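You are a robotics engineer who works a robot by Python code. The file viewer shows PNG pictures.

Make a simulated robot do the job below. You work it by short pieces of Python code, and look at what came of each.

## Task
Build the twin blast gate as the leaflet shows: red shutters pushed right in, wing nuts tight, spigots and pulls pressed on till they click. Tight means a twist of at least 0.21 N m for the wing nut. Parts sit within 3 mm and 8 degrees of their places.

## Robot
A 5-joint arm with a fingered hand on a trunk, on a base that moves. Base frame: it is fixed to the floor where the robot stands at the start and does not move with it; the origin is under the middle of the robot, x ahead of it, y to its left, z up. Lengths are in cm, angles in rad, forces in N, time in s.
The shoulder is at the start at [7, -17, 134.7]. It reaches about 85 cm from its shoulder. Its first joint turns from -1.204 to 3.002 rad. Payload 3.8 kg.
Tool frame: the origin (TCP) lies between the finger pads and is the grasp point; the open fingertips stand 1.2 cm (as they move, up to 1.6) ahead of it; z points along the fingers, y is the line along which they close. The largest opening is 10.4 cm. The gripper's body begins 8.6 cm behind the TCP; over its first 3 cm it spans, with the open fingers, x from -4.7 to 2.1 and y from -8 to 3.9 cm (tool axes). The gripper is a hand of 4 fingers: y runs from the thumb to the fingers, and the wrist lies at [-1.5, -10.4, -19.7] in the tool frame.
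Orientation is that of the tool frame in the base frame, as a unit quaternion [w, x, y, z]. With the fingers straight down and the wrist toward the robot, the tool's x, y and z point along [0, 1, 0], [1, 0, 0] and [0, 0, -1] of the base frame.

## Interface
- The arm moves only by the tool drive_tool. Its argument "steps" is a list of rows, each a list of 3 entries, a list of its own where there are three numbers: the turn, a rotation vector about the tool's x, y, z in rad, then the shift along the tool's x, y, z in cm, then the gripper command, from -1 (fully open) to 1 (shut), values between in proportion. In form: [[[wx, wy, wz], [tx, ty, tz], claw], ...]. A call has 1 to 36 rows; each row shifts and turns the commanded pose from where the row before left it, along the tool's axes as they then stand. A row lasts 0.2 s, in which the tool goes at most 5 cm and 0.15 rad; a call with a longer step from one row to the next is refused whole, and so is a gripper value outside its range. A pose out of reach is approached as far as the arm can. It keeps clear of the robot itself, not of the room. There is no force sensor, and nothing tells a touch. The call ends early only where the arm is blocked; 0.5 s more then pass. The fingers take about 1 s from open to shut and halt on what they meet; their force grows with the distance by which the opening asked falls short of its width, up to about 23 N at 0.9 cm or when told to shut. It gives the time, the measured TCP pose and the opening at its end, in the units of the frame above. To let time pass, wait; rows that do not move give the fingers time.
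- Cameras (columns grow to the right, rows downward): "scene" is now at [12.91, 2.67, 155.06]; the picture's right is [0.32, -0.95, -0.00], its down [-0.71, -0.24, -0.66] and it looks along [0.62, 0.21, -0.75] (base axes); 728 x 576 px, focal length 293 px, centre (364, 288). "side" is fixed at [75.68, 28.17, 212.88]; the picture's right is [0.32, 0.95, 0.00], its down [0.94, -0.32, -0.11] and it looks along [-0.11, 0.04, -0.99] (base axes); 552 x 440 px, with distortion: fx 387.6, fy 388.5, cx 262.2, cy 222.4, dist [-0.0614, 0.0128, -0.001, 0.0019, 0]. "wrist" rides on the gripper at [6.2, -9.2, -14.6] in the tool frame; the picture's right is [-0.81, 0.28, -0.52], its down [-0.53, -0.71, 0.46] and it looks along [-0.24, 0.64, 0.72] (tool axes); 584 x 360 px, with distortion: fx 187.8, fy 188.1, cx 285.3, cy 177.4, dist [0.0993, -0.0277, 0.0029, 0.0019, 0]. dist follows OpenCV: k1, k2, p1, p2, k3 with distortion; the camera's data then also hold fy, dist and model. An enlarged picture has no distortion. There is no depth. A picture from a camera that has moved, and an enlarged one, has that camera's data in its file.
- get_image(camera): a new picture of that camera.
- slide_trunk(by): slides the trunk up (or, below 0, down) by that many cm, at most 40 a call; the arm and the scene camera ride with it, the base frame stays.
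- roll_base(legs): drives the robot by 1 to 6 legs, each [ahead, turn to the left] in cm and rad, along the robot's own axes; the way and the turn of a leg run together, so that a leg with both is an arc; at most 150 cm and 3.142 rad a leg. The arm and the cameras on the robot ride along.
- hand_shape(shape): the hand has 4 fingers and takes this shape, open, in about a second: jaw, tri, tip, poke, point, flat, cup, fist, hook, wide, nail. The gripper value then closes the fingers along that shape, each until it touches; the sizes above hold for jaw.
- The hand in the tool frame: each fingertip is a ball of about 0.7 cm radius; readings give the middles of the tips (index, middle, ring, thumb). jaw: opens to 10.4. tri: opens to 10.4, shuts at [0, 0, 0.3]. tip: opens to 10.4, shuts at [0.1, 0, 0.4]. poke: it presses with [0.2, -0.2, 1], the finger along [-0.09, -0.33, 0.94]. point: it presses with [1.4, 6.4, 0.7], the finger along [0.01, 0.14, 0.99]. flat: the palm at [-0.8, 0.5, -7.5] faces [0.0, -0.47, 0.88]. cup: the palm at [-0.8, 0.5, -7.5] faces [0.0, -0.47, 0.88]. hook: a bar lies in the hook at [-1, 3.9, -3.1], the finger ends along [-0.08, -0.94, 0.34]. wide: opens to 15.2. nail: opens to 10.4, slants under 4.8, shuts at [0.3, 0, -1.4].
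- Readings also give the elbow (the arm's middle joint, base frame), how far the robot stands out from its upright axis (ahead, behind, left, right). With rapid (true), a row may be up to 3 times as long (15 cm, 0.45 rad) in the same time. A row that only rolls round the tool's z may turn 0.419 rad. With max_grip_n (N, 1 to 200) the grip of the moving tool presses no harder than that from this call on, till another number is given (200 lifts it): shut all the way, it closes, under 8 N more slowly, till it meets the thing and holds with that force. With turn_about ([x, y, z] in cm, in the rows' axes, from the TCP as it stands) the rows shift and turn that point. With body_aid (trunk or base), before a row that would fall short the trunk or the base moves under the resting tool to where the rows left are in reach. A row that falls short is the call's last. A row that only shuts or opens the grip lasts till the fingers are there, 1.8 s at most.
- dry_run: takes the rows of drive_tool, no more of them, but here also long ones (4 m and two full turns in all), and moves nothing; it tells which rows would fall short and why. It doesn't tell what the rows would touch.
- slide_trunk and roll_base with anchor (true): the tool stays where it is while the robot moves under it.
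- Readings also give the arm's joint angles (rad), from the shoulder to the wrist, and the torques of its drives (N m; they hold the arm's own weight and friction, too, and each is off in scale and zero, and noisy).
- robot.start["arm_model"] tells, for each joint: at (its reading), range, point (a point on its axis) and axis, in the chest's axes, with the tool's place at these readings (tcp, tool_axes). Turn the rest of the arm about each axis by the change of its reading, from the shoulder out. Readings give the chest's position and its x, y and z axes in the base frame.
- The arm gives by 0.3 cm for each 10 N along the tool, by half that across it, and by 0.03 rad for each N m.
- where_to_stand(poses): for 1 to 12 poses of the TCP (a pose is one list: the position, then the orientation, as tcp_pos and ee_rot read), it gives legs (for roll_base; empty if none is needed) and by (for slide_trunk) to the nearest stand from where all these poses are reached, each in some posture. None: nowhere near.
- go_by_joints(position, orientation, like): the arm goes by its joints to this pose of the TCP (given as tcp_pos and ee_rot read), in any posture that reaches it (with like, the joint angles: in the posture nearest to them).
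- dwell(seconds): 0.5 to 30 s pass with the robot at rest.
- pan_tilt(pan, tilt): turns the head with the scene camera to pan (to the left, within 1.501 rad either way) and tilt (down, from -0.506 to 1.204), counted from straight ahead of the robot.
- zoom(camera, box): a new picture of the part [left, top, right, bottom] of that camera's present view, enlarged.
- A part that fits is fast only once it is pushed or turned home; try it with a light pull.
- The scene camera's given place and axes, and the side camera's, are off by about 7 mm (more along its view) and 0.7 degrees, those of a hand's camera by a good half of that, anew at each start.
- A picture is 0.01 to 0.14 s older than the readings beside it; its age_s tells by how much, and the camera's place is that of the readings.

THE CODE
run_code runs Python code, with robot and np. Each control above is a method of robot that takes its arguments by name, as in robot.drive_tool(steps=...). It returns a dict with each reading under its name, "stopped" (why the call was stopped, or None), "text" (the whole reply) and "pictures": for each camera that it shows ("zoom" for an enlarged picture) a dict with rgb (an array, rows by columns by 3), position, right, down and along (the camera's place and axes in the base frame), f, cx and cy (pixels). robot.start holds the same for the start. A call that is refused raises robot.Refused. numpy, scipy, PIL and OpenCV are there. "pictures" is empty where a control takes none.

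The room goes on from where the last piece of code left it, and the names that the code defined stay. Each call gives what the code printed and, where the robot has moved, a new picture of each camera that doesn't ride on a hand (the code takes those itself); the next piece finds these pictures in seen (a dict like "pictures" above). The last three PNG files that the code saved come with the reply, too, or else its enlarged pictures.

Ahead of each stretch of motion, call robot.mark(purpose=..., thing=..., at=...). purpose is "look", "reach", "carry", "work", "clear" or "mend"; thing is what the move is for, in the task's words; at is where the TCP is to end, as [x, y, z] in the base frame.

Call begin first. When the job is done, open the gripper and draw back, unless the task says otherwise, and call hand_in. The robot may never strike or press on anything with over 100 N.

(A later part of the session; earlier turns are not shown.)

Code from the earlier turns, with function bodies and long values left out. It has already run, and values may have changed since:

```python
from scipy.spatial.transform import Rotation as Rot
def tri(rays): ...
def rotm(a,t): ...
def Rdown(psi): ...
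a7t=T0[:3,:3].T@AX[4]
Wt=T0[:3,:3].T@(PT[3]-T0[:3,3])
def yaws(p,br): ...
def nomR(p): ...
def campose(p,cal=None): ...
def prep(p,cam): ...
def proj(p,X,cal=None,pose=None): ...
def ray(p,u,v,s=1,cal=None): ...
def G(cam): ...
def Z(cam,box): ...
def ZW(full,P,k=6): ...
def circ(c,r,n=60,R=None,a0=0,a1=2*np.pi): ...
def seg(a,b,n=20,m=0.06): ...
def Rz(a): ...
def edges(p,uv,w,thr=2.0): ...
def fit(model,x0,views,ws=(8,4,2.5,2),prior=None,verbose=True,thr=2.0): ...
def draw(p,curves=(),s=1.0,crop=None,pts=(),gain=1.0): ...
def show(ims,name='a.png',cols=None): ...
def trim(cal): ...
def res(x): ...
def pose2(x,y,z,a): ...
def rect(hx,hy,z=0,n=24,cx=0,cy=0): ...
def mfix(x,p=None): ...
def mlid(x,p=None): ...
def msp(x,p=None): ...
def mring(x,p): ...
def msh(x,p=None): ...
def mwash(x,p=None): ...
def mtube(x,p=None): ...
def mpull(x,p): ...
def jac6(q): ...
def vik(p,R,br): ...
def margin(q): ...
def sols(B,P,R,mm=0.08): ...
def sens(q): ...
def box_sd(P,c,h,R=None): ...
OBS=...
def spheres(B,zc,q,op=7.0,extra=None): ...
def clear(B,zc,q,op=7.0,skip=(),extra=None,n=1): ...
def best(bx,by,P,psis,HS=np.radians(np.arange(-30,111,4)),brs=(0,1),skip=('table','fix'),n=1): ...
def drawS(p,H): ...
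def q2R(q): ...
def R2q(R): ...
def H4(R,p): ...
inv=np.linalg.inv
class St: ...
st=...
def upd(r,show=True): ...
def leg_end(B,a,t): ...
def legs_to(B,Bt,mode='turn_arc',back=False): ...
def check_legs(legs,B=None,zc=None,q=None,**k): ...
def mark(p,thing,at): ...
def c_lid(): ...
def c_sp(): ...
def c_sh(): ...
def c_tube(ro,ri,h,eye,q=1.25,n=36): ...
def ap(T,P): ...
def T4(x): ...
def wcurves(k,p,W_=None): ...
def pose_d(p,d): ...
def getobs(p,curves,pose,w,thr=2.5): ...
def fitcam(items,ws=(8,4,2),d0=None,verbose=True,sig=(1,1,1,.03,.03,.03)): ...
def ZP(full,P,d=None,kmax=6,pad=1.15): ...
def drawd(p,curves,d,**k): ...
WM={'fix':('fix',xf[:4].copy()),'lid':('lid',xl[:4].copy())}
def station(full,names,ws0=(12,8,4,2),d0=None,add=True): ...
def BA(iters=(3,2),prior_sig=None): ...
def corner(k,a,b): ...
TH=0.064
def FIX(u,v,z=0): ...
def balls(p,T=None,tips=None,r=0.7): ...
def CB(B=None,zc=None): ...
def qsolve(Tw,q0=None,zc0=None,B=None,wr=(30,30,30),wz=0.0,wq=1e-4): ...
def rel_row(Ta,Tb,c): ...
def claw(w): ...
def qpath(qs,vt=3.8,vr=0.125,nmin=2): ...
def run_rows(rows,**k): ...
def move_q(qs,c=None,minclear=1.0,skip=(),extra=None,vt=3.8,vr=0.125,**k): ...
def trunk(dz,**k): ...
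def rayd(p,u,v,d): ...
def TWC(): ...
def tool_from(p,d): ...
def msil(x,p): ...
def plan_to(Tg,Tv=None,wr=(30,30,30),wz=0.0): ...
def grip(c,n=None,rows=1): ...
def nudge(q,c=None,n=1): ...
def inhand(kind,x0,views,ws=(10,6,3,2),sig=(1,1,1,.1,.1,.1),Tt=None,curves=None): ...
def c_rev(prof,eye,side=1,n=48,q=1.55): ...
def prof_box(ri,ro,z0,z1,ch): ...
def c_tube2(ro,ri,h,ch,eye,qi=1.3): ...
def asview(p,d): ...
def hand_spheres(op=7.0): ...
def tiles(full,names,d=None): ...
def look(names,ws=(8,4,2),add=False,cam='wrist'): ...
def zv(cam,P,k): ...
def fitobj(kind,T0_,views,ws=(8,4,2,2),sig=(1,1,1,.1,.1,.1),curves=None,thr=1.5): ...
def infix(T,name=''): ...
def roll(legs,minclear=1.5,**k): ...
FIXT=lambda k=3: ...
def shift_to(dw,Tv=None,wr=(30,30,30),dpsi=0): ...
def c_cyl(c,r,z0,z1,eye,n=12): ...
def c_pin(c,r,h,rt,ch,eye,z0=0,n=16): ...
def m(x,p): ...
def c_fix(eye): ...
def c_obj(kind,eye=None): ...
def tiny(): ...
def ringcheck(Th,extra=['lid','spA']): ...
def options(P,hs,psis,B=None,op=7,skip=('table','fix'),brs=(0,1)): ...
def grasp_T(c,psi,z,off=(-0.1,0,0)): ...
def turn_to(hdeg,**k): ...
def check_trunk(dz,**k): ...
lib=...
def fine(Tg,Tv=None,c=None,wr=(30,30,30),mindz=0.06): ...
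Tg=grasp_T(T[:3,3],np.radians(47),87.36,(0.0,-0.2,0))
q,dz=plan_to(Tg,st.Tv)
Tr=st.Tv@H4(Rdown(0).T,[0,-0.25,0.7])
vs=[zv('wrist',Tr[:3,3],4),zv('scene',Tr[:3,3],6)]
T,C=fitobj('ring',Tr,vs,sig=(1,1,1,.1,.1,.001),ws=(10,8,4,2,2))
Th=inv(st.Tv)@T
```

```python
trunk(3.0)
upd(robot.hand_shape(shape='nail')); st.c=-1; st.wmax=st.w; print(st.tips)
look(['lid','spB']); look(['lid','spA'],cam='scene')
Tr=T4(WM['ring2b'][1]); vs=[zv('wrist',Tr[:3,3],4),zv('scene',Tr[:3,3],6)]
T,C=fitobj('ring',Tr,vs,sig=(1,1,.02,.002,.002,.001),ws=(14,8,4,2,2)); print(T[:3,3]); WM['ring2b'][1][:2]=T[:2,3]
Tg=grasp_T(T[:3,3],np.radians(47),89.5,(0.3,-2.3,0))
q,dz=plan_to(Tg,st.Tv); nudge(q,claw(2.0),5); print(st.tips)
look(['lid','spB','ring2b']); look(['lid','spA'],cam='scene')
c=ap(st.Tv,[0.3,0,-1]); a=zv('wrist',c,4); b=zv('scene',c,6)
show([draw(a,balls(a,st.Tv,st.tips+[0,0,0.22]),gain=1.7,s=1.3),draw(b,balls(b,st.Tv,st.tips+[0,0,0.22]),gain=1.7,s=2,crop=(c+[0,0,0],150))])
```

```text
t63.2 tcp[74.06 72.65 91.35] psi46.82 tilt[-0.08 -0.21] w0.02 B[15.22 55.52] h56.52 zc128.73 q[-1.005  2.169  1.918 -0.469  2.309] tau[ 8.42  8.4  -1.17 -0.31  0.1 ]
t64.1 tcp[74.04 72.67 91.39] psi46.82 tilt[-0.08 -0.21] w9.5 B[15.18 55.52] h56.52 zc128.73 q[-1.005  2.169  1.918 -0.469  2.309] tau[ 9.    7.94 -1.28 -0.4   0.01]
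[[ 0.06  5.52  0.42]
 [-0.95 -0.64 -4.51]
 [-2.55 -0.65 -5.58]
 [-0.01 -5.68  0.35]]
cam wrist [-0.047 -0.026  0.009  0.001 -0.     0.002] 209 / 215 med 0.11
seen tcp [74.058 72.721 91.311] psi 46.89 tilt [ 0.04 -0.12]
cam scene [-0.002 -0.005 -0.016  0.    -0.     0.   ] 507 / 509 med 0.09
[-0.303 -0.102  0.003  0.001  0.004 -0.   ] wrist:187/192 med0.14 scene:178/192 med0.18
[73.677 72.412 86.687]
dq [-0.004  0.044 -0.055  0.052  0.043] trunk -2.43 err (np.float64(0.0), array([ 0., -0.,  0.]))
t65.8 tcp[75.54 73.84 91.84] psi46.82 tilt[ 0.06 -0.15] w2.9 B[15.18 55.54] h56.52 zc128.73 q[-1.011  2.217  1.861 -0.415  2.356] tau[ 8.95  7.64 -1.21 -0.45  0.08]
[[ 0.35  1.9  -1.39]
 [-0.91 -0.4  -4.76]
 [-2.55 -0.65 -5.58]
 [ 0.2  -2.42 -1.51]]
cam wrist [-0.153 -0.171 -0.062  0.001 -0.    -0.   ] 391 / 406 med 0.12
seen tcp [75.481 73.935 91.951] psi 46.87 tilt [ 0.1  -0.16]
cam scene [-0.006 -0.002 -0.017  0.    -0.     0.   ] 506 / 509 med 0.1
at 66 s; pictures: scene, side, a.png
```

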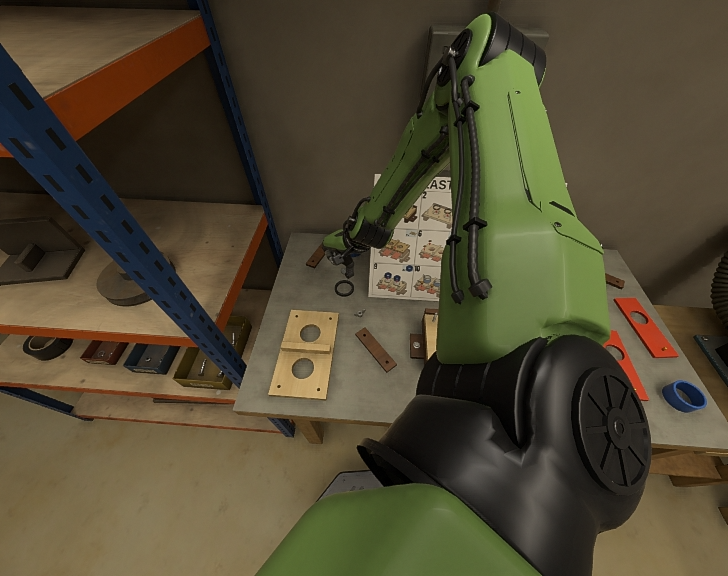

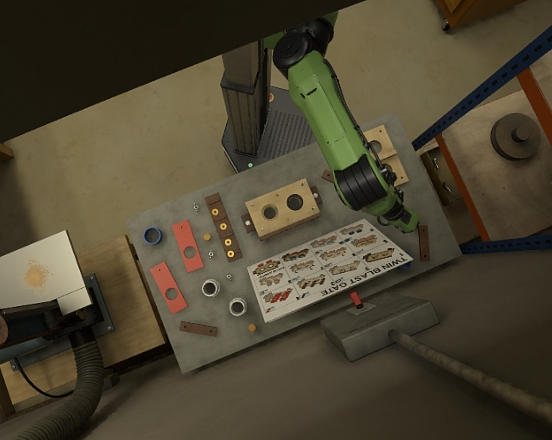

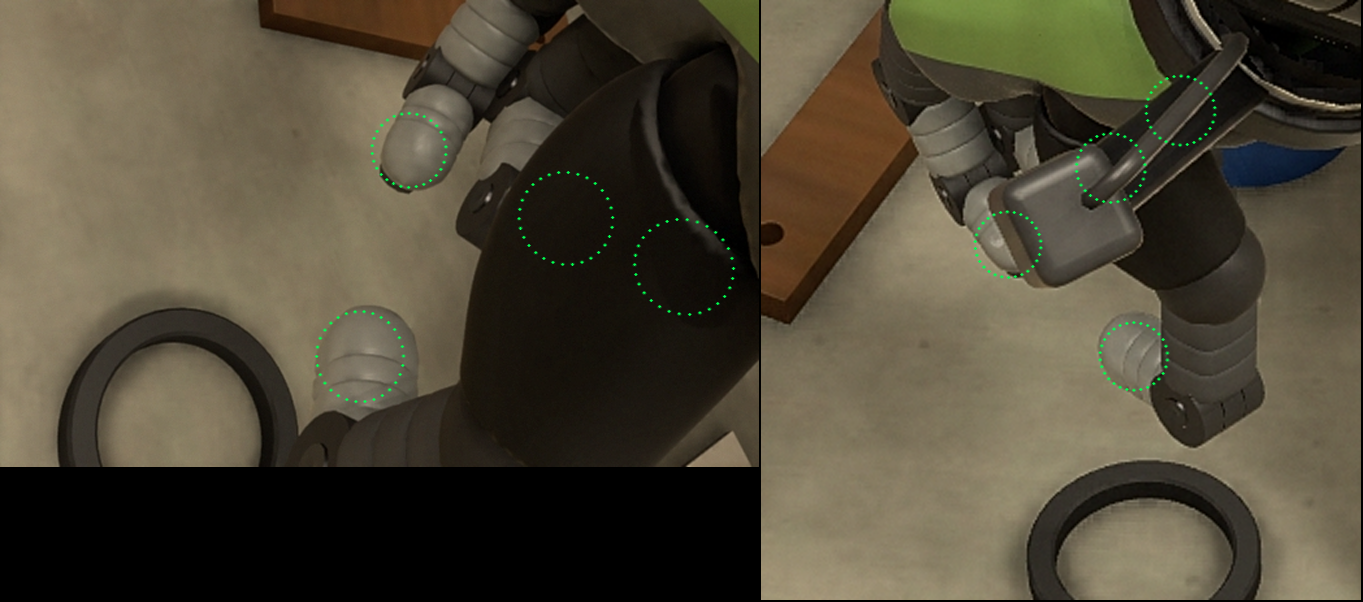

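```python
def uncrop(p,c,h,s,u,v):
    u0,v0=proj(p,c)[0]; return int(u0-h)+u/s,int(v0-h)+v/s
a2=zv('wrist',ap(st.Tv,[0.3,-3,-1]),4)
X,e=tri([ray(a,312/1.3,455/1.3),ray(b,*uncrop(b,c,150,2,1181-761,412))]); print('thumb pin',ap(inv(st.Tv),X),e)
def sphere_fit(x0,views,a0=-1.3,a1=1.3,dirs=(0,0,-1.)):
    def msil(x,p):
        o,R=campose(p); t=ap(st.Tv,x[:3]); z=(t-o)/np.linalg.norm(t-o); dn=np.array(dirs,float); xx=dn-z*(dn@z); xx/=np.linalg.norm(xx)
        return [circ(t,x[3],40,np.array([xx,np.cross(z,xx),z]).T,a0,a1)]
    return fit(msil,x0,views,ws=(8,5,3,2),thr=1.5),msil
x,ms=sphere_fit([0.15,-2.3,-1.35,0.72],[a,b],dirs=st.Tv[:3,1])
sd=zv('side',c,6)
show([draw(a2,ms(x,a2),gain=1.8,s=1.3),draw(sd,gain=1.6,s=1.1)])
for ps in (45,47,55):
    Tg=grasp_T(T[:3,3],np.radians(ps),85.5,(0.3,2.3,0)); q,zc,e=qsolve(Tg); S_=spheres(st.B,zc,q,2); d=box_sd(S_[:,:3],*OBS['leaf'])-S_[:,3]; i=np.argsort(d)[:3]; print(ps,zc,q,d[i].round(1),[hand_spheres()[j-16].round(1) for j in i])
```

```text
thumb pin [ 0.351 -4.143 -1.124] [np.float64(0.07427388975708192), np.float64(0.07427388975708103)]
[ 0.183 -2.453 -1.566  0.763] wrist:40/40 med0.16 scene:40/40 med0.15
45 123.9179155966791 [-1.003  2.084  1.995 -0.562  2.25 ] [0.2 0.6 1.3] [array([-2.8, -0.8, -7. ,  2.2]), array([-2.6, -2.1, -8.7,  2.5]), array([-2.7, -0.6, -5. ,  1.1])]
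47 123.73480088934079 [-0.985  2.06   1.988 -0.53   2.196] [0.1 0.4 1.3] [array([-2.8, -0.8, -7. ,  2.2]), array([-2.6, -2.1, -8.7,  2.5]), array([-2.7, -0.6, -5. ,  1.1])]
55 123.34593459893644 [-0.932  1.983  1.95  -0.396  2.005] [-0.2  0.   0.8] [array([-2.6, -2.1, -8.7,  2.5]), array([-2.8, -0.8, -7. ,  2.2]), array([ -2.4,  -3.4, -10.4,   2.9])]
at 66 s; pictures: a.png
```

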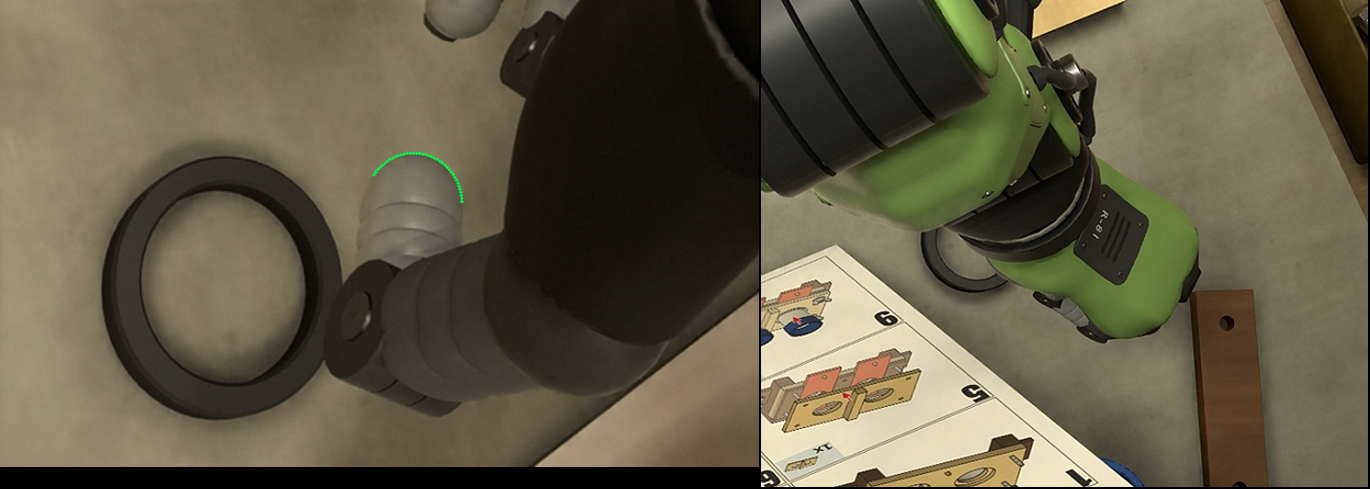

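```python
ang=np.radians(227-10); pin=T[:3,3]+2.3*np.array([np.cos(ang),np.sin(ang),0])
Tg=grasp_T(pin,np.radians(46),87.0,(0.3,-0.15,0))
st.c=claw(1.5); fine(Tg); print(st.tips)
look(['lid','ring2b']); look(['lid','spA'],cam='scene')
c=ap(st.Tv,[0.3,-0.5,-1]); a=zv('wrist',c,3.5); b=zv('scene',c,6)
show([draw(a,balls(a,st.Tv,st.tips),gain=1.7,s=1.3),draw(b,balls(b,st.Tv,st.tips),gain=1.7,s=2,crop=(c+[0,0,0],150))])
show([draw(zv('side',c+[0,0,5],6),gain=1.6)],'b.png')
```

```text
dq [ 0.013 -0.124  0.137 -0.139 -0.113] trunk -3.58 err (np.float64(0.0), array([-0.,  0., -0.]))
t67.2 tcp[72.1  70.8  90.55] psi46.42 tilt[ 0.06 -0.15] w1.66 B[15.19 55.54] h56.52 zc128.73 q[-0.993  2.086  1.998 -0.546  2.231] tau[ 7.63  8.62 -0.41 -0.27  0.11]
t68.2 tcp[72.07 70.8  87.02] psi46.42 tilt[ 0.02 -0.26] w1.67 B[15.34 55.52] h56.52 zc125.24 q[-0.998  2.091  1.997 -0.546  2.238] tau[ 7.22  7.65 -0.27 -0.4   0.08]
[[ 0.28  1.61 -1.27]
 [-0.91 -0.41 -4.72]
 [-2.43 -0.68 -5.49]
 [ 0.29 -1.58 -1.62]]
cam wrist [-0.123 -0.007  0.092  0.002  0.003  0.002] 266 / 290 med 0.13
seen tcp [72.085 70.891 86.981] psi 46.37 tilt [-0.05 -0.08]
cam scene [-0.009 -0.013 -0.003 -0.    -0.     0.   ] 506 / 506 med 0.1
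at 68 s; pictures: scene, side, a.png, b.png
```

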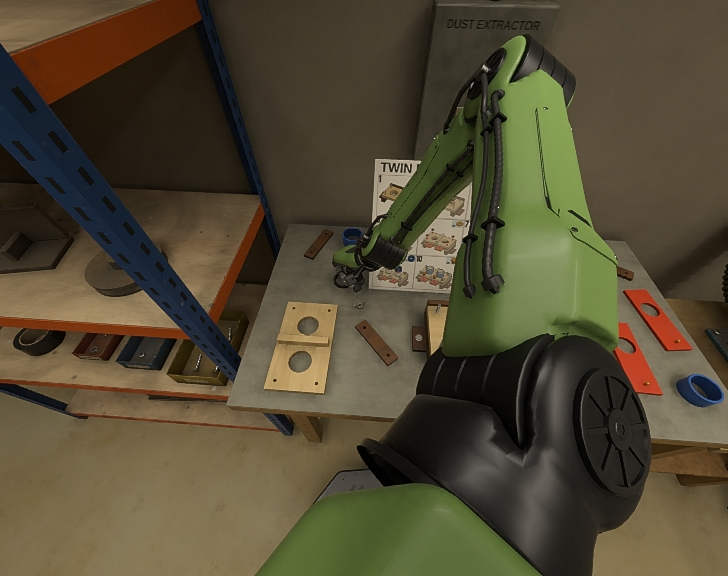

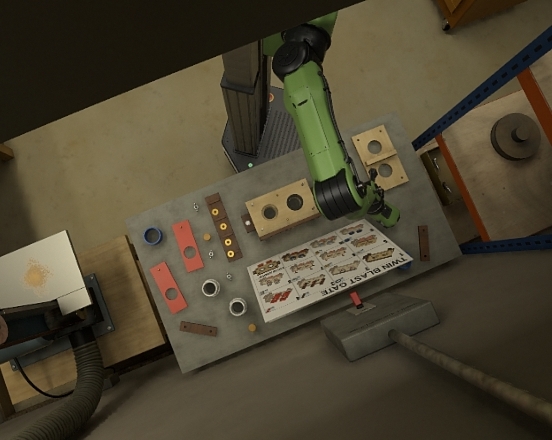

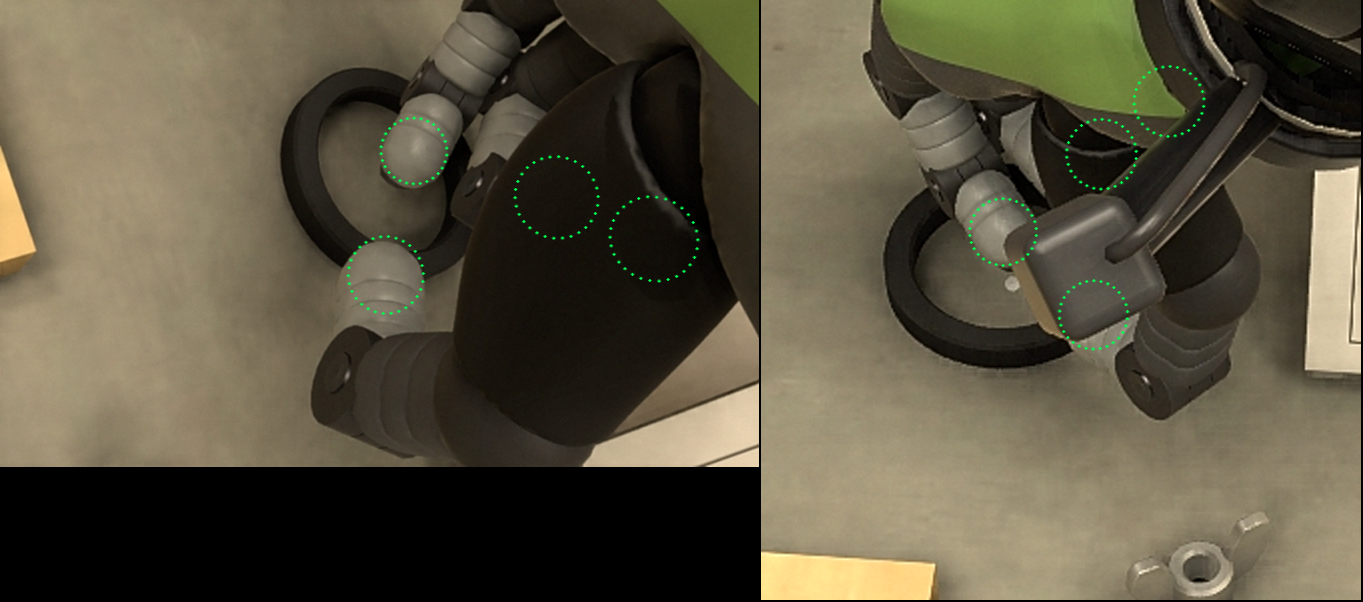

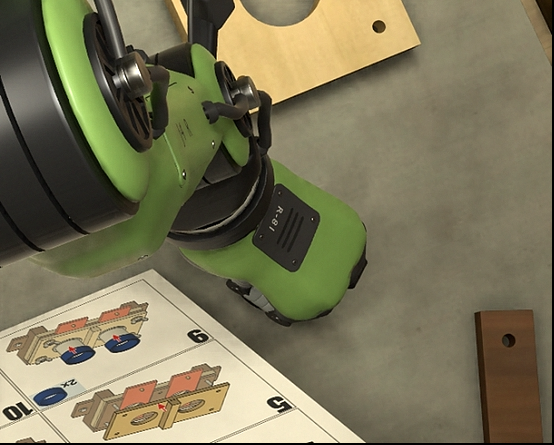

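```python
X,e=tri([ray(a,341/1.3,373/1.3),ray(b,*uncrop(b,c,150,2,1141-761,381))]); Xt=ap(inv(st.Tv),X); print('thumb pin',Xt,e)
def axR(n):
    n=n/np.linalg.norm(n); x=np.cross(n,[0,0,1.]); x/=np.linalg.norm(x); return np.array([x,np.cross(n,x),n]).T
def mk(x,p):
    n=Rot.from_rotvec([0,x[3],x[4]]).apply([1,0,0]); return [ap(st.Tv,circ(x[:3],x[5],50,axR(n)))]
a=zv('wrist',X,6)
pts_w=[(335,327),(312,400),(340,428),(368,345)]
best_=None
for ay in (-0.5,0,0.5):
    for az in (-0.6,-0.2,0.2):
        x=fit(mk,[*Xt,ay,az,0.8],[a,b],ws=(10,6,3,2),thr=1.0)
show([draw(a,mk(x,a),gain=2.2,s=1.3),draw(b,mk(x,b),gain=2.2,s=3.5,crop=(X,80))])
```

```text
thumb pin [ 0.956 -4.049 -2.428] [np.float64(0.023470686039830577), np.float64(0.023470686039866444)]
[ 1.442 -4.482 -3.458 -0.561 -0.555  0.608] wrist:20/50 med0.60 scene:23/50 med0.58
[-275620.346  387727.876  612445.537      -0.501      -0.143    9782.597] wrist:0/50 med1.37 scene:31/50 med0.15
[ 0.784 -3.821 -1.949 -0.547  0.346  0.809] wrist:14/50 med0.55 scene:19/50 med0.89
[ 0.624 -3.84  -1.945  0.215 -0.192  0.852] wrist:20/50 med0.53 scene:38/50 med0.43
[ 0.757 -3.844 -1.906  0.053 -0.093  0.832] wrist:38/50 med0.22 scene:38/50 med0.37
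[ 1.02  -4.043 -2.447  0.059  0.016  0.765] wrist:14/50 med0.31 scene:29/50 med0.39
[ 0.602 -3.848 -1.955  0.237 -0.231  0.854] wrist:18/50 med0.82 scene:43/50 med0.47
[ 0.611 -3.825 -1.936  0.225 -0.177  0.863] wrist:20/50 med0.71 scene:40/50 med0.40
[ 0.532 -3.69  -1.74   0.221 -0.133  0.864] wrist:18/50 med0.42 scene:39/50 med0.42
at 68 s; pictures: a.png
```

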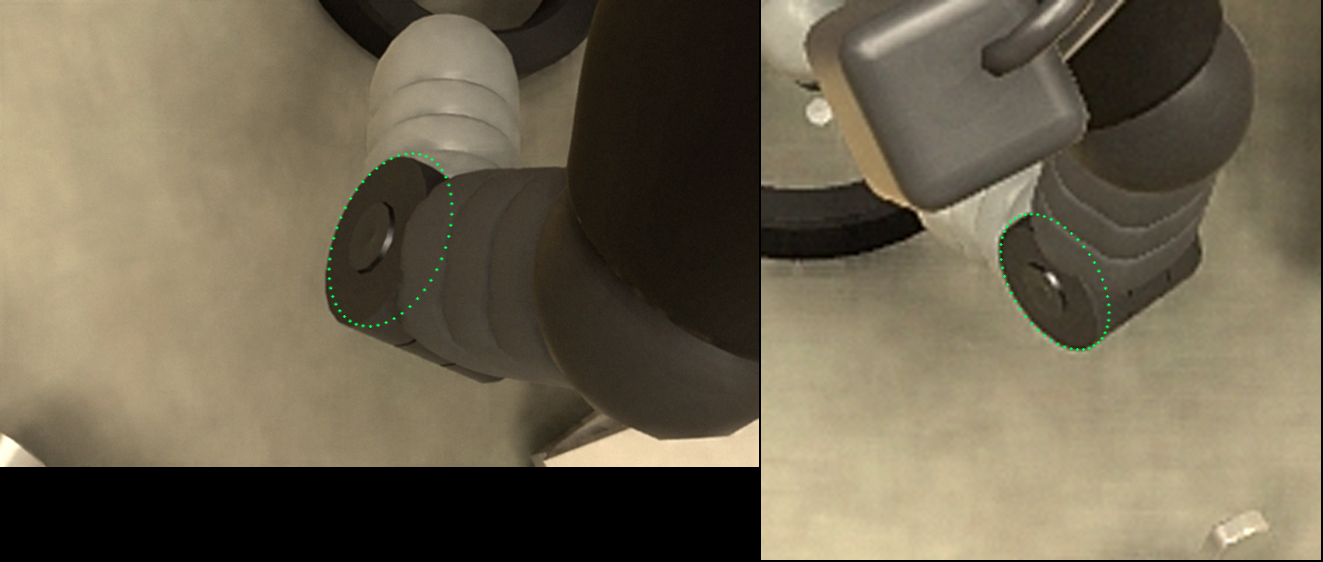

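```python
def about(T,pt,axis,ang):
    D=H4(np.eye(3),pt)@H4(rotm(axis,ang),np.zeros(3))@H4(np.eye(3),-np.array(pt,float)); return T@D
Tg=about(grasp_T(pin,np.radians(46),85.75,(0.3,0,0)),[0,0,-0.8],[1,0,0],-np.radians(3))
fine(Tg); look(['lid','ring2b']); print(st.tips[[0,3]])
t0=st.tau.copy(); z0=st.Tv[2,3]
trunk(85.48-z0); look(['lid','ring2b']); print(st.tips[[0,3]],st.tau-t0)
c=ap(st.Tv,[0.3,-0.3,-1]); a=zv('wrist',c,5)
show([draw(a,gain=1.7,s=1.3)])
```

```text
dq [ 0.058 -0.079  0.046 -0.054 -0.079] trunk -2.42 err (np.float64(0.0), array([-0.,  0., -0.]))
t69.2 tcp[72.16 70.89 88.03] psi45.80 tilt[0.02 3.08] w1.67 B[15.2  55.55] h56.52 zc124.97 q[-0.935  2.007  2.047 -0.609  2.154] tau[ 7.8   9.25  0.42 -0.28  0.07]
t70.2 tcp[72.04 70.67 85.69] psi45.80 tilt[0.02 3.08] w1.67 B[15.28 55.43] h56.52 zc122.67 q[-0.937  2.011  2.047 -0.607  2.155] tau[ 7.19  8.6  -0.13 -0.31  0.08]
cam wrist [-0.14  -0.103  0.092  0.003 -0.     0.001] 249 / 275 med 0.16
seen tcp [72.091 70.855 85.743] psi 45.81 tilt [-0.09  3.26]
[[ 0.28  1.61 -1.27]
 [ 0.29 -1.58 -1.62]]
t70.8 tcp[72.07 70.72 85.48] psi45.80 tilt[-0.03  2.98] w1.67 B[15.33 55.44] h56.52 zc122.48 q[-0.937  2.011  2.047 -0.609  2.157] tau[ 7.73  9.62 -0.19 -0.34  0.13]
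cam wrist [-0.019 -0.078  0.058  0.003 -0.     0.002] 254 / 274 med 0.14
seen tcp [72.071 70.812 85.465] psi 45.81 tilt [-0.05  3.15]
[[ 0.28  1.61 -1.27]
 [ 0.29 -1.58 -1.62]] [ 0.54  1.02 -0.06 -0.03  0.05]
at 71 s; pictures: scene, side, a.png
```

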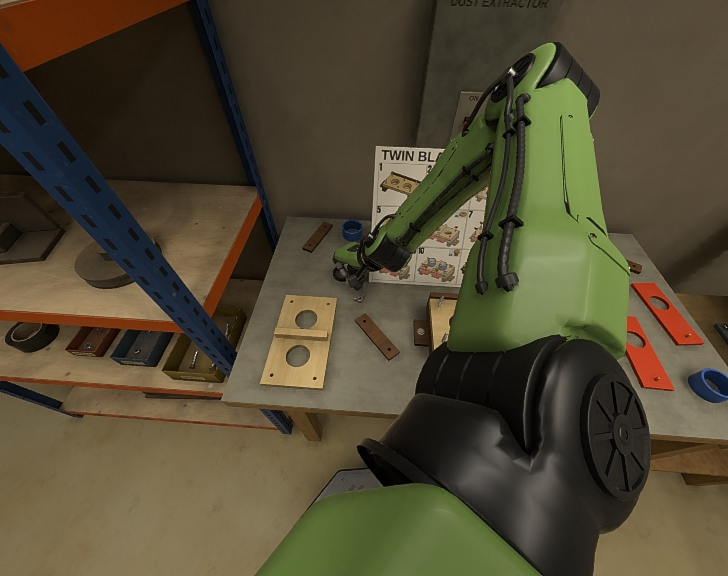

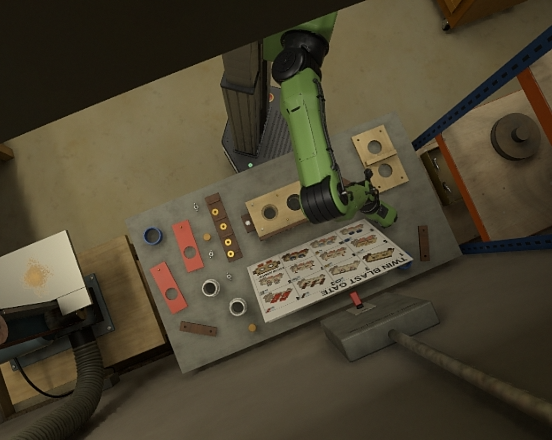

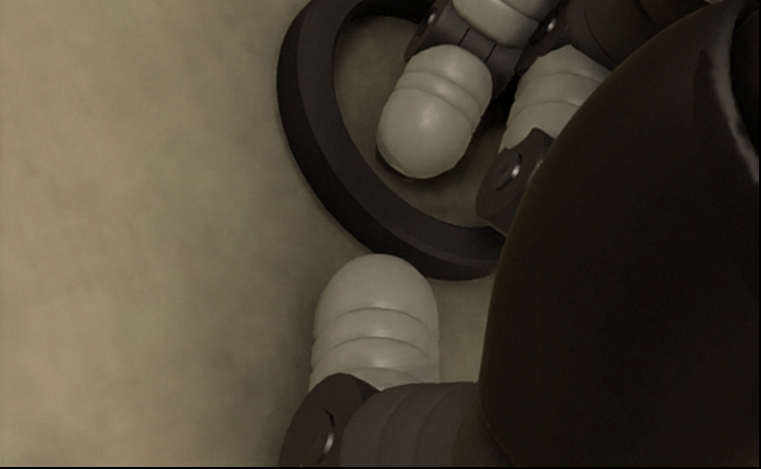

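```python
trunk(-0.15); look(['lid','ring2b']); print(st.tips[[0,3]],st.tau-t0)
grip(1,5,rows=4); look(['lid','spB']); print(st.tau-t0)
a=zv('wrist',c,5); show([draw(a,gain=1.7,s=1.3)])
```

```text
t71.5 tcp[72.07 70.73 85.33] psi45.80 tilt[0.1 3.3] w1.71 B[15.25 55.26] h56.52 zc122.32 q[-0.935  2.011  2.049 -0.609  2.155] tau[ 6.4   9.52 -0.15 -0.2   0.1 ]
cam wrist [-0.219  0.005  0.129 -0.     0.002  0.001] 247 / 267 med 0.15
seen tcp [72.064 70.879 85.369] psi 45.84 tilt [-0.    3.29]
[[ 0.28  1.61 -1.27]
 [ 0.13 -1.6  -1.53]] [-0.79  0.92 -0.02  0.11  0.02]
t73.0 tcp[72.07 70.72 85.3 ] psi45.80 tilt[0.02 3.08] w0.28 B[15.28 55.3 ] h56.52 zc122.33 q[-0.935  2.007  2.049 -0.609  2.154] tau[ 7.62  8.54 -0.07 -0.32  0.04]
tips [[0.42, 0.65, -1.42], [-0.9, -0.42, -5.24], [-2.49, -0.66, -6.03], [0.22, -1.11, -1.63]]
cam wrist [-0.218 -0.004  0.109 -0.001  0.001  0.001] 227 / 229 med 0.08
seen tcp [72.042 70.875 85.339] psi 45.87 tilt [0.02 3.2 ]
[ 0.43 -0.06  0.06 -0.01 -0.04]
at 73 s; pictures: scene, side, a.png
```

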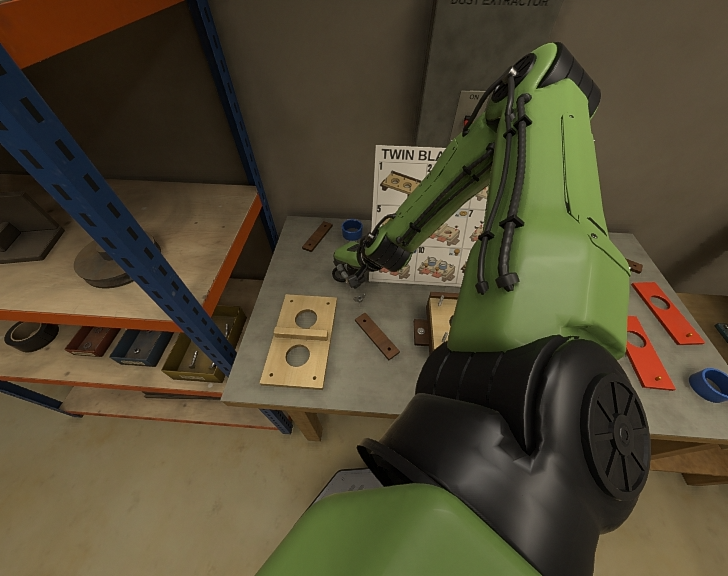

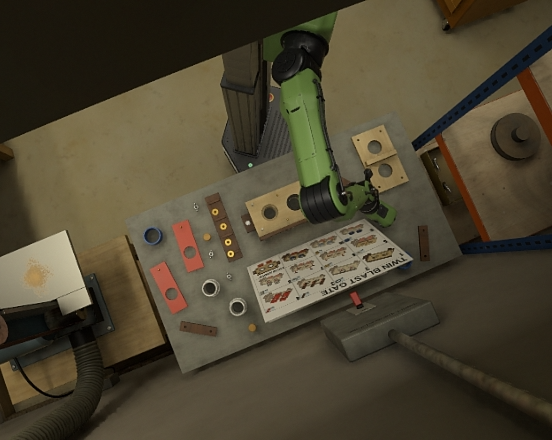

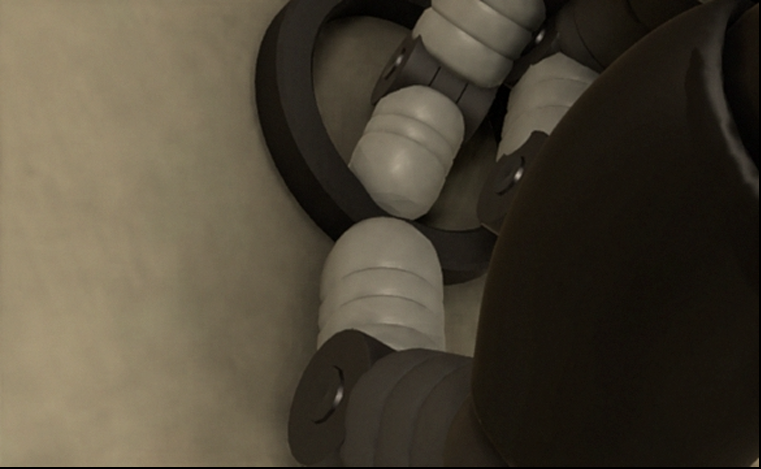

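```python
trunk(1.5); print(st.tips[[0,3]]); look(['lid','spB']); look(['lid','spA'],cam='scene')
Tr=T4(np.r_[WM['ring2b'][1][:2],86.68+1.4,0]); vs=[zv('wrist',Tr[:3,3],3.5),zv('scene',Tr[:3,3],6)]
T,C=fitobj('ring',Tr,vs,sig=(1,1,1,.1,.1,.001),ws=(20,12,8,4,2,2)); Th=inv(st.Tv)@T; print(T[:3,3],Th[:3,3],np.degrees(T[:2,2]))
show([draw(vs[0],C[0],gain=1.6,s=1.2),draw(vs[1],C[1],gain=1.6,s=2.0,crop=(T[:3,3],110))])
```

```text
t74.0 tcp[72.02 70.64 86.82] psi45.80 tilt[0.02 3.08] w0.23 B[15.34 55.46] h56.52 zc123.72 q[-0.935  2.009  2.049 -0.611  2.155] tau[ 7.    9.45 -0.03 -0.28  0.08]
[[ 0.42  0.65 -1.42]
 [ 0.16 -1.07 -1.57]]
cam wrist [-0.079 -0.163 -0.049  0.001  0.     0.   ] 226 / 230 med 0.1
seen tcp [72.031 70.835 86.857] psi 45.84 tilt [-0.03  3.15]
cam scene [-0.01  -0.005 -0.059  0.    -0.     0.   ] 506 / 507 med 0.1
[-0.372  0.04  -0.03  -0.043  0.03  -0.   ] wrist:126/192 med0.17 scene:105/192 med0.28
[73.305 72.452 88.05 ] [ 0.211  2.11  -1.079] [1.724 2.477]
at 74 s; pictures: scene, side, a.png
```

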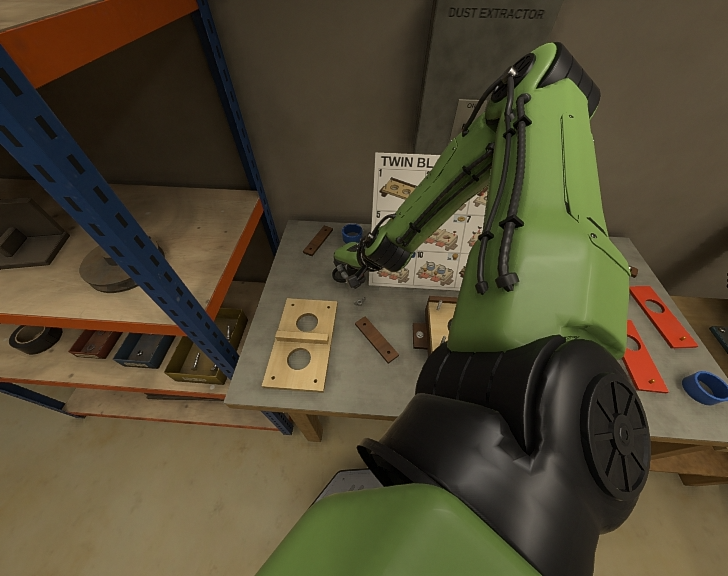

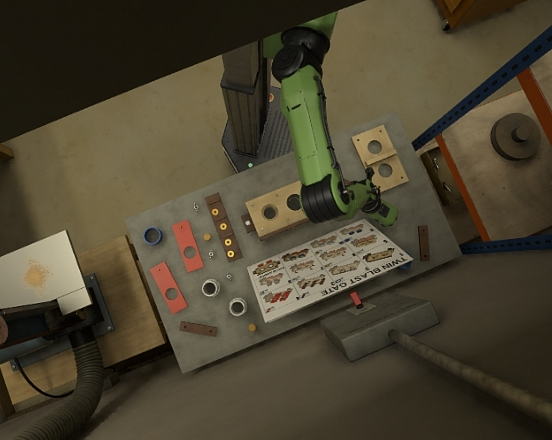

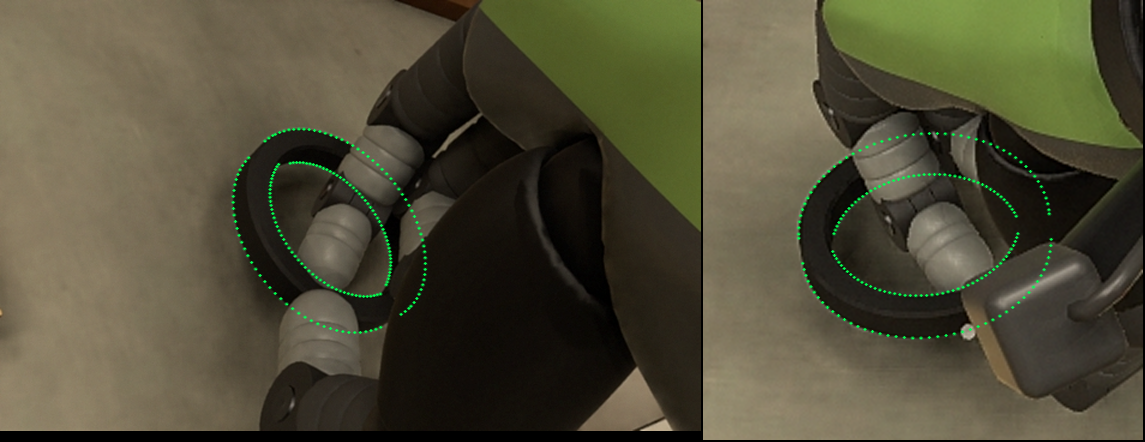

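```python
lib=r'''
def hand_spheres(op=7.0):
    w=op/2+0.7; H=[]; sh=st.r['shape']
    for t in np.linspace(0,1,7):
        c=Wt+a7t*(3+13*t); r=4.0-2.0*t
        for dx in (-1.2*t,1.2*t): H.append([*(c+[dx,0,0]),r])
    H.append([6.2,-9.8,-15.5,2.6]); H.append([3,-10,-16.5,1.5])
    nail=sh=='nail' and op<5.5; zt=-1.3 if nail else 0.55
    xs={'jaw':(0.6,-1.1,-2.8),'wide':(0.6,-1.1,-2.8),'tri':(0.9,-0.9)}.get(sh,(0.3,))
    for x in xs:
        for t in np.linspace(0,1,6): H.append([x*(1+0.2*(1-t)),2.5*(1-t)+w*t+1.6*np.sin(np.pi*t),-7*(1-t)+zt*t,1.0-0.3*t])
    for x in [-1.1,-2.9][len(xs)-1:]: H+=[[x-0.3,2.2,-3.8,1.0],[x,0,-3.6,0.9],[x,-0.6,-5,0.8]]
    kn=np.array([0,-w-2.3,-1.9]) if nail else np.array([0,-w-0.3,-2])
    for t in np.linspace(0,1,5): H.append([*(np.array([0,-3.0,-9])*(1-t)+kn*t),1.8-0.9*t])
    H.append([*((kn+[0.2,-w,zt-0.2])/2),0.8]); H.append([0.2,-w,zt-0.2,0.76])
    return np.array(H)
'''
open('lib14.py','w').write(lib); exec(lib)
Rg=Rdown(TH+np.pi/2)@rotm([1,0,0],-np.radians(3))
Tg=H4(Rg,FIX(0,-4.35,0.75)-Rg@Th[:3,3]); mark('carry','second black seal ring',Tg[:3,3])
Bt=np.r_[st.B[:2],np.radians(15)]
q,zc,e=qsolve(Tg,[-0.95,2.0,2.0,0.2,1.05],126,B=Bt); print(q,zc,e,clear(Bt,zc,q,1,skip=('fix',),n=3))
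ex=[[0.2,2.1,-2,2.0]]
trunk(zc+5.3-st.zc); assert st.w>0.1
move_q(q,extra=ex); turn_to(15,op=1,extra=ex)
T,F=ringcheck(Th)
```

```text
[-0.937  2.079  1.794  0.583  0.934] 125.99399549462973 (np.float64(0.0), array([-0., -0., -0.])) [(1.1, 'stud3'), (2.5, 'rail'), (3.1, 'stud2')]
t75.4 tcp[72.23 70.65 94.33] psi45.80 tilt[-0.03  2.98] w0.23 B[15.34 55.39] h56.52 zc131.31 q[-0.937  2.011  2.047 -0.609  2.157] tau[ 6.87  9.84 -0.09 -0.39  0.02]
rows 15 clear 3.5 leaf
t78.9 tcp[63.16 69.56 95.99] psi135.28 tilt[0.25 2.96] w0.19 B[15.3  55.42] h56.52 zc131.31 q[-0.939  2.08   1.796  0.583  0.935] tau[ 7.74  9.72 -0.65  0.29  0.06]
base clear 1.6 stud1 [15.3   55.42   0.262]
t81.4 tcp[60.42 33.99 95.77] psi92.98 tilt[0.15 2.87] w0.19 B[15.3  55.43] h14.44 zc131.31 q[-0.937  2.082  1.796  0.579  0.939] tau[ 7.9   9.54 -0.86  0.29  0.08]
cam wrist [-0.102 -0.135  0.096 -0.001 -0.001 -0.   ] 1140 / 1206 med 0.21
seen tcp [60.293 33.982 95.851] psi 92.9 tilt [0.13 2.91]
cam scene [-0.044  0.013 -0.053 -0.001  0.    -0.   ] 992 / 1030 med 0.1
[ 0.034 -0.023 -0.016 -0.006 -0.015  0.   ] wrist:132/192 med0.33 scene:136/192 med0.19
 in gate frame [-0.284 -4.697  6.117] yaw 43.35 tilt [-1.13  2.89]
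in tool [ 0.171  2.116 -1.063]
at 81 s; pictures: scene, side, a.png
```

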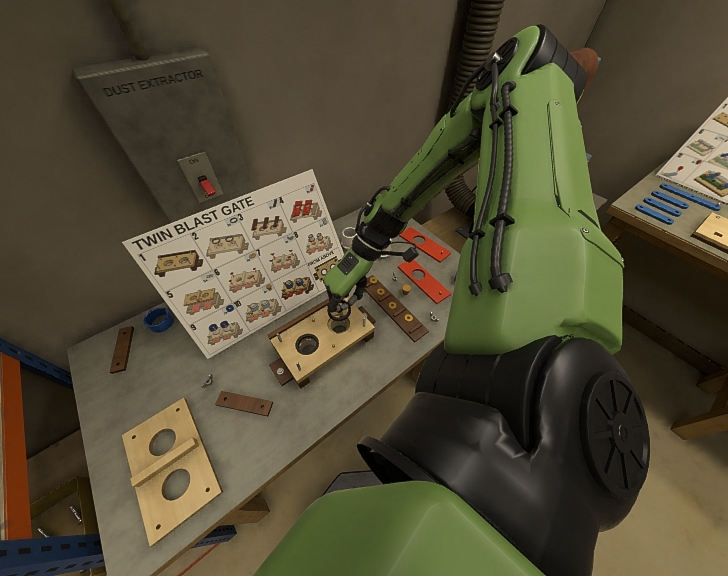

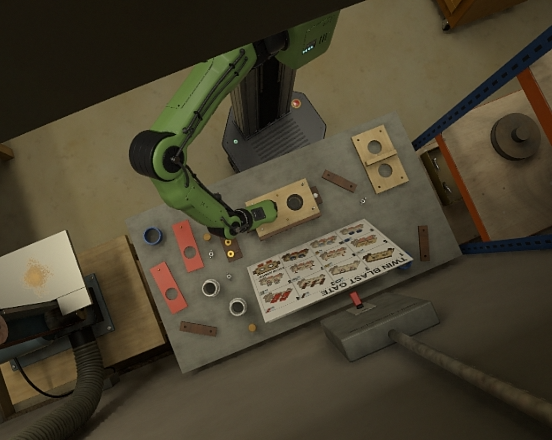

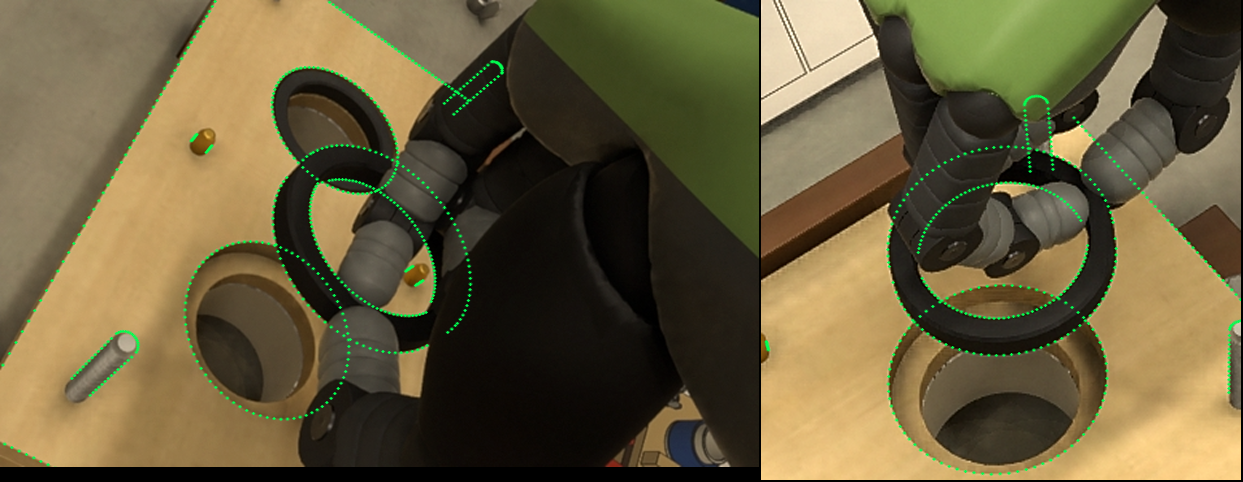

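```python
Th=inv(st.Tv)@T
def move_part(F,goal,dyaw=0,**k):
    """shift the held part from gate-frame place F to goal (x,y,z), turning by dyaw about its origin"""
    P=FIX(*F[:3,3]); D=H4(np.eye(3),FIX(*goal))@H4(Rz(dyaw),np.zeros(3))@H4(np.eye(3),-P); fine(D@st.Tv,**k)
move_part(F,[0,-4.35,1.2])
T,F=ringcheck(Th)
```

```text
dq [0.012 0.01  0.005 0.001 0.015] trunk -5.43 err (np.float64(0.0), array([ 0., -0.,  0.]))
t82.0 tcp[60.57 34.28 96.32] psi93.09 tilt[0.15 2.87] w0.19 B[15.33 55.48] h14.49 zc131.29 q[-0.927  2.091  1.799  0.583  0.953] tau[ 8.22  8.53 -0.97  0.32  0.05]
t83.3 tcp[60.69 34.44 91.  ] psi93.09 tilt[0.15 2.87] w0.19 B[15.17 55.59] h14.48 zc125.88 q[-0.925  2.093  1.801  0.581  0.955] tau[ 7.72  8.79 -0.75  0.24  0.03]
cam wrist [ 0.053 -0.108  0.077 -0.001 -0.    -0.001] 1020 / 1091 med 0.24
seen tcp [60.61  34.403 90.999] psi 93.0 tilt [0.13 2.94]
cam scene [-0.035  0.027 -0.026 -0.001 -0.    -0.   ] 952 / 984 med 0.11
[-0.009  0.002  0.001 -0.004  0.008 -0.   ] wrist:124/192 med0.21 scene:134/192 med0.19
 in gate frame [ 0.049 -4.303  1.268] yaw 43.43 tilt [-0.96  3.32]
in tool [ 0.178  2.111 -1.065]
at 83 s; pictures: scene, side, a.png
```

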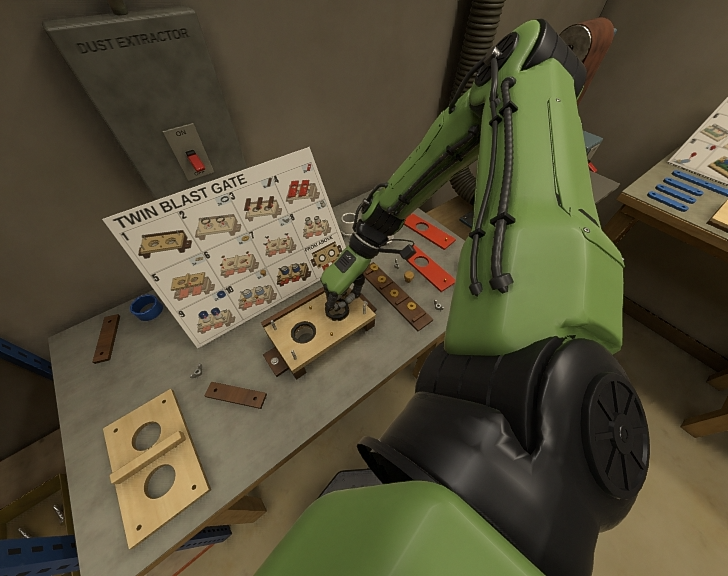

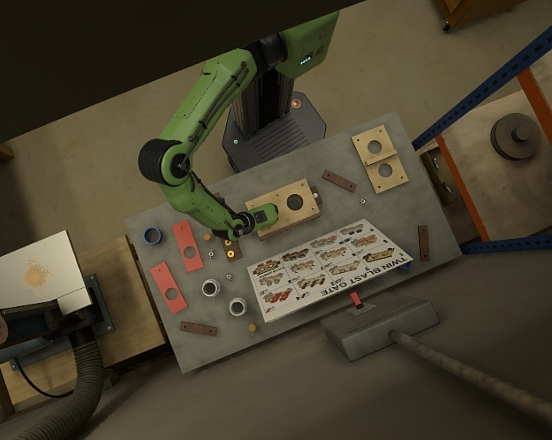

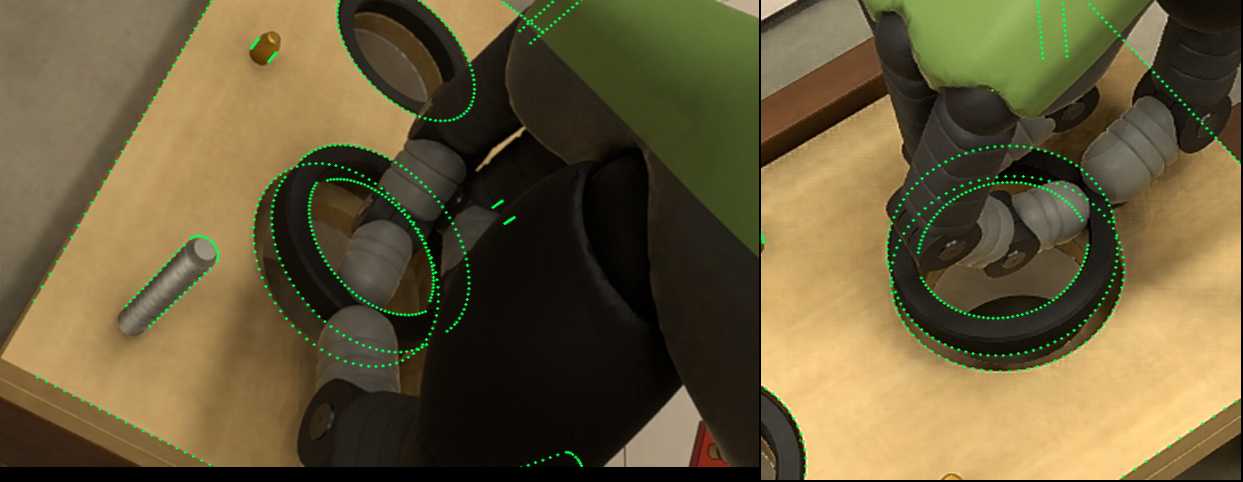

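```python
trunk(-0.66)
mark('clear','second black seal ring',st.T[:3,3]+[0,0,7])
grip(claw(1.5))
look(FIXT()+['lid','spA']); look([('fix',FIX(0,0),4),'lid'],cam='scene')
Tr=T4(np.r_[FIX(0,-4.35,0.0),0]); a=zv('wrist',Tr[:3,3],3.3); b=zv('scene',Tr[:3,3],6)
show([draw(a,gain=1.2,s=1.1),draw(b,gain=1.4,s=1.3,crop=(Tr[:3,3],150))])
```

```text
t84.0 tcp[60.52 34.46 90.36] psi93.09 tilt[0.15 2.87] w0.23 B[15.27 55.42] h14.48 zc125.22 q[-0.925  2.093  1.803  0.581  0.955] tau[ 7.68  8.87 -0.89  0.17  0.04]
t85.5 tcp[60.59 34.36 90.37] psi92.98 tilt[0.27 2.76] w2.11 B[15.21 55.53] h14.48 zc125.34 q[-0.925  2.094  1.803  0.579  0.956] tau[ 7.12  8.78 -1.33  0.13  0.02]
tips [[0.24, 1.57, -1.3], [-0.89, -0.41, -4.79], [-2.47, -0.71, -5.62], [0.24, -2.05, -1.61]]
cam wrist [-0.137 -0.134 -0.011 -0.001  0.    -0.   ] 1035 / 1116 med 0.24
seen tcp [60.53  34.458 90.37 ] psi 93.01 tilt [0.15 2.83]
cam scene [-0.02   0.032 -0.043 -0.001 -0.    -0.   ] 819 / 845 med 0.1
at 85 s; pictures: scene, side, a.png
```

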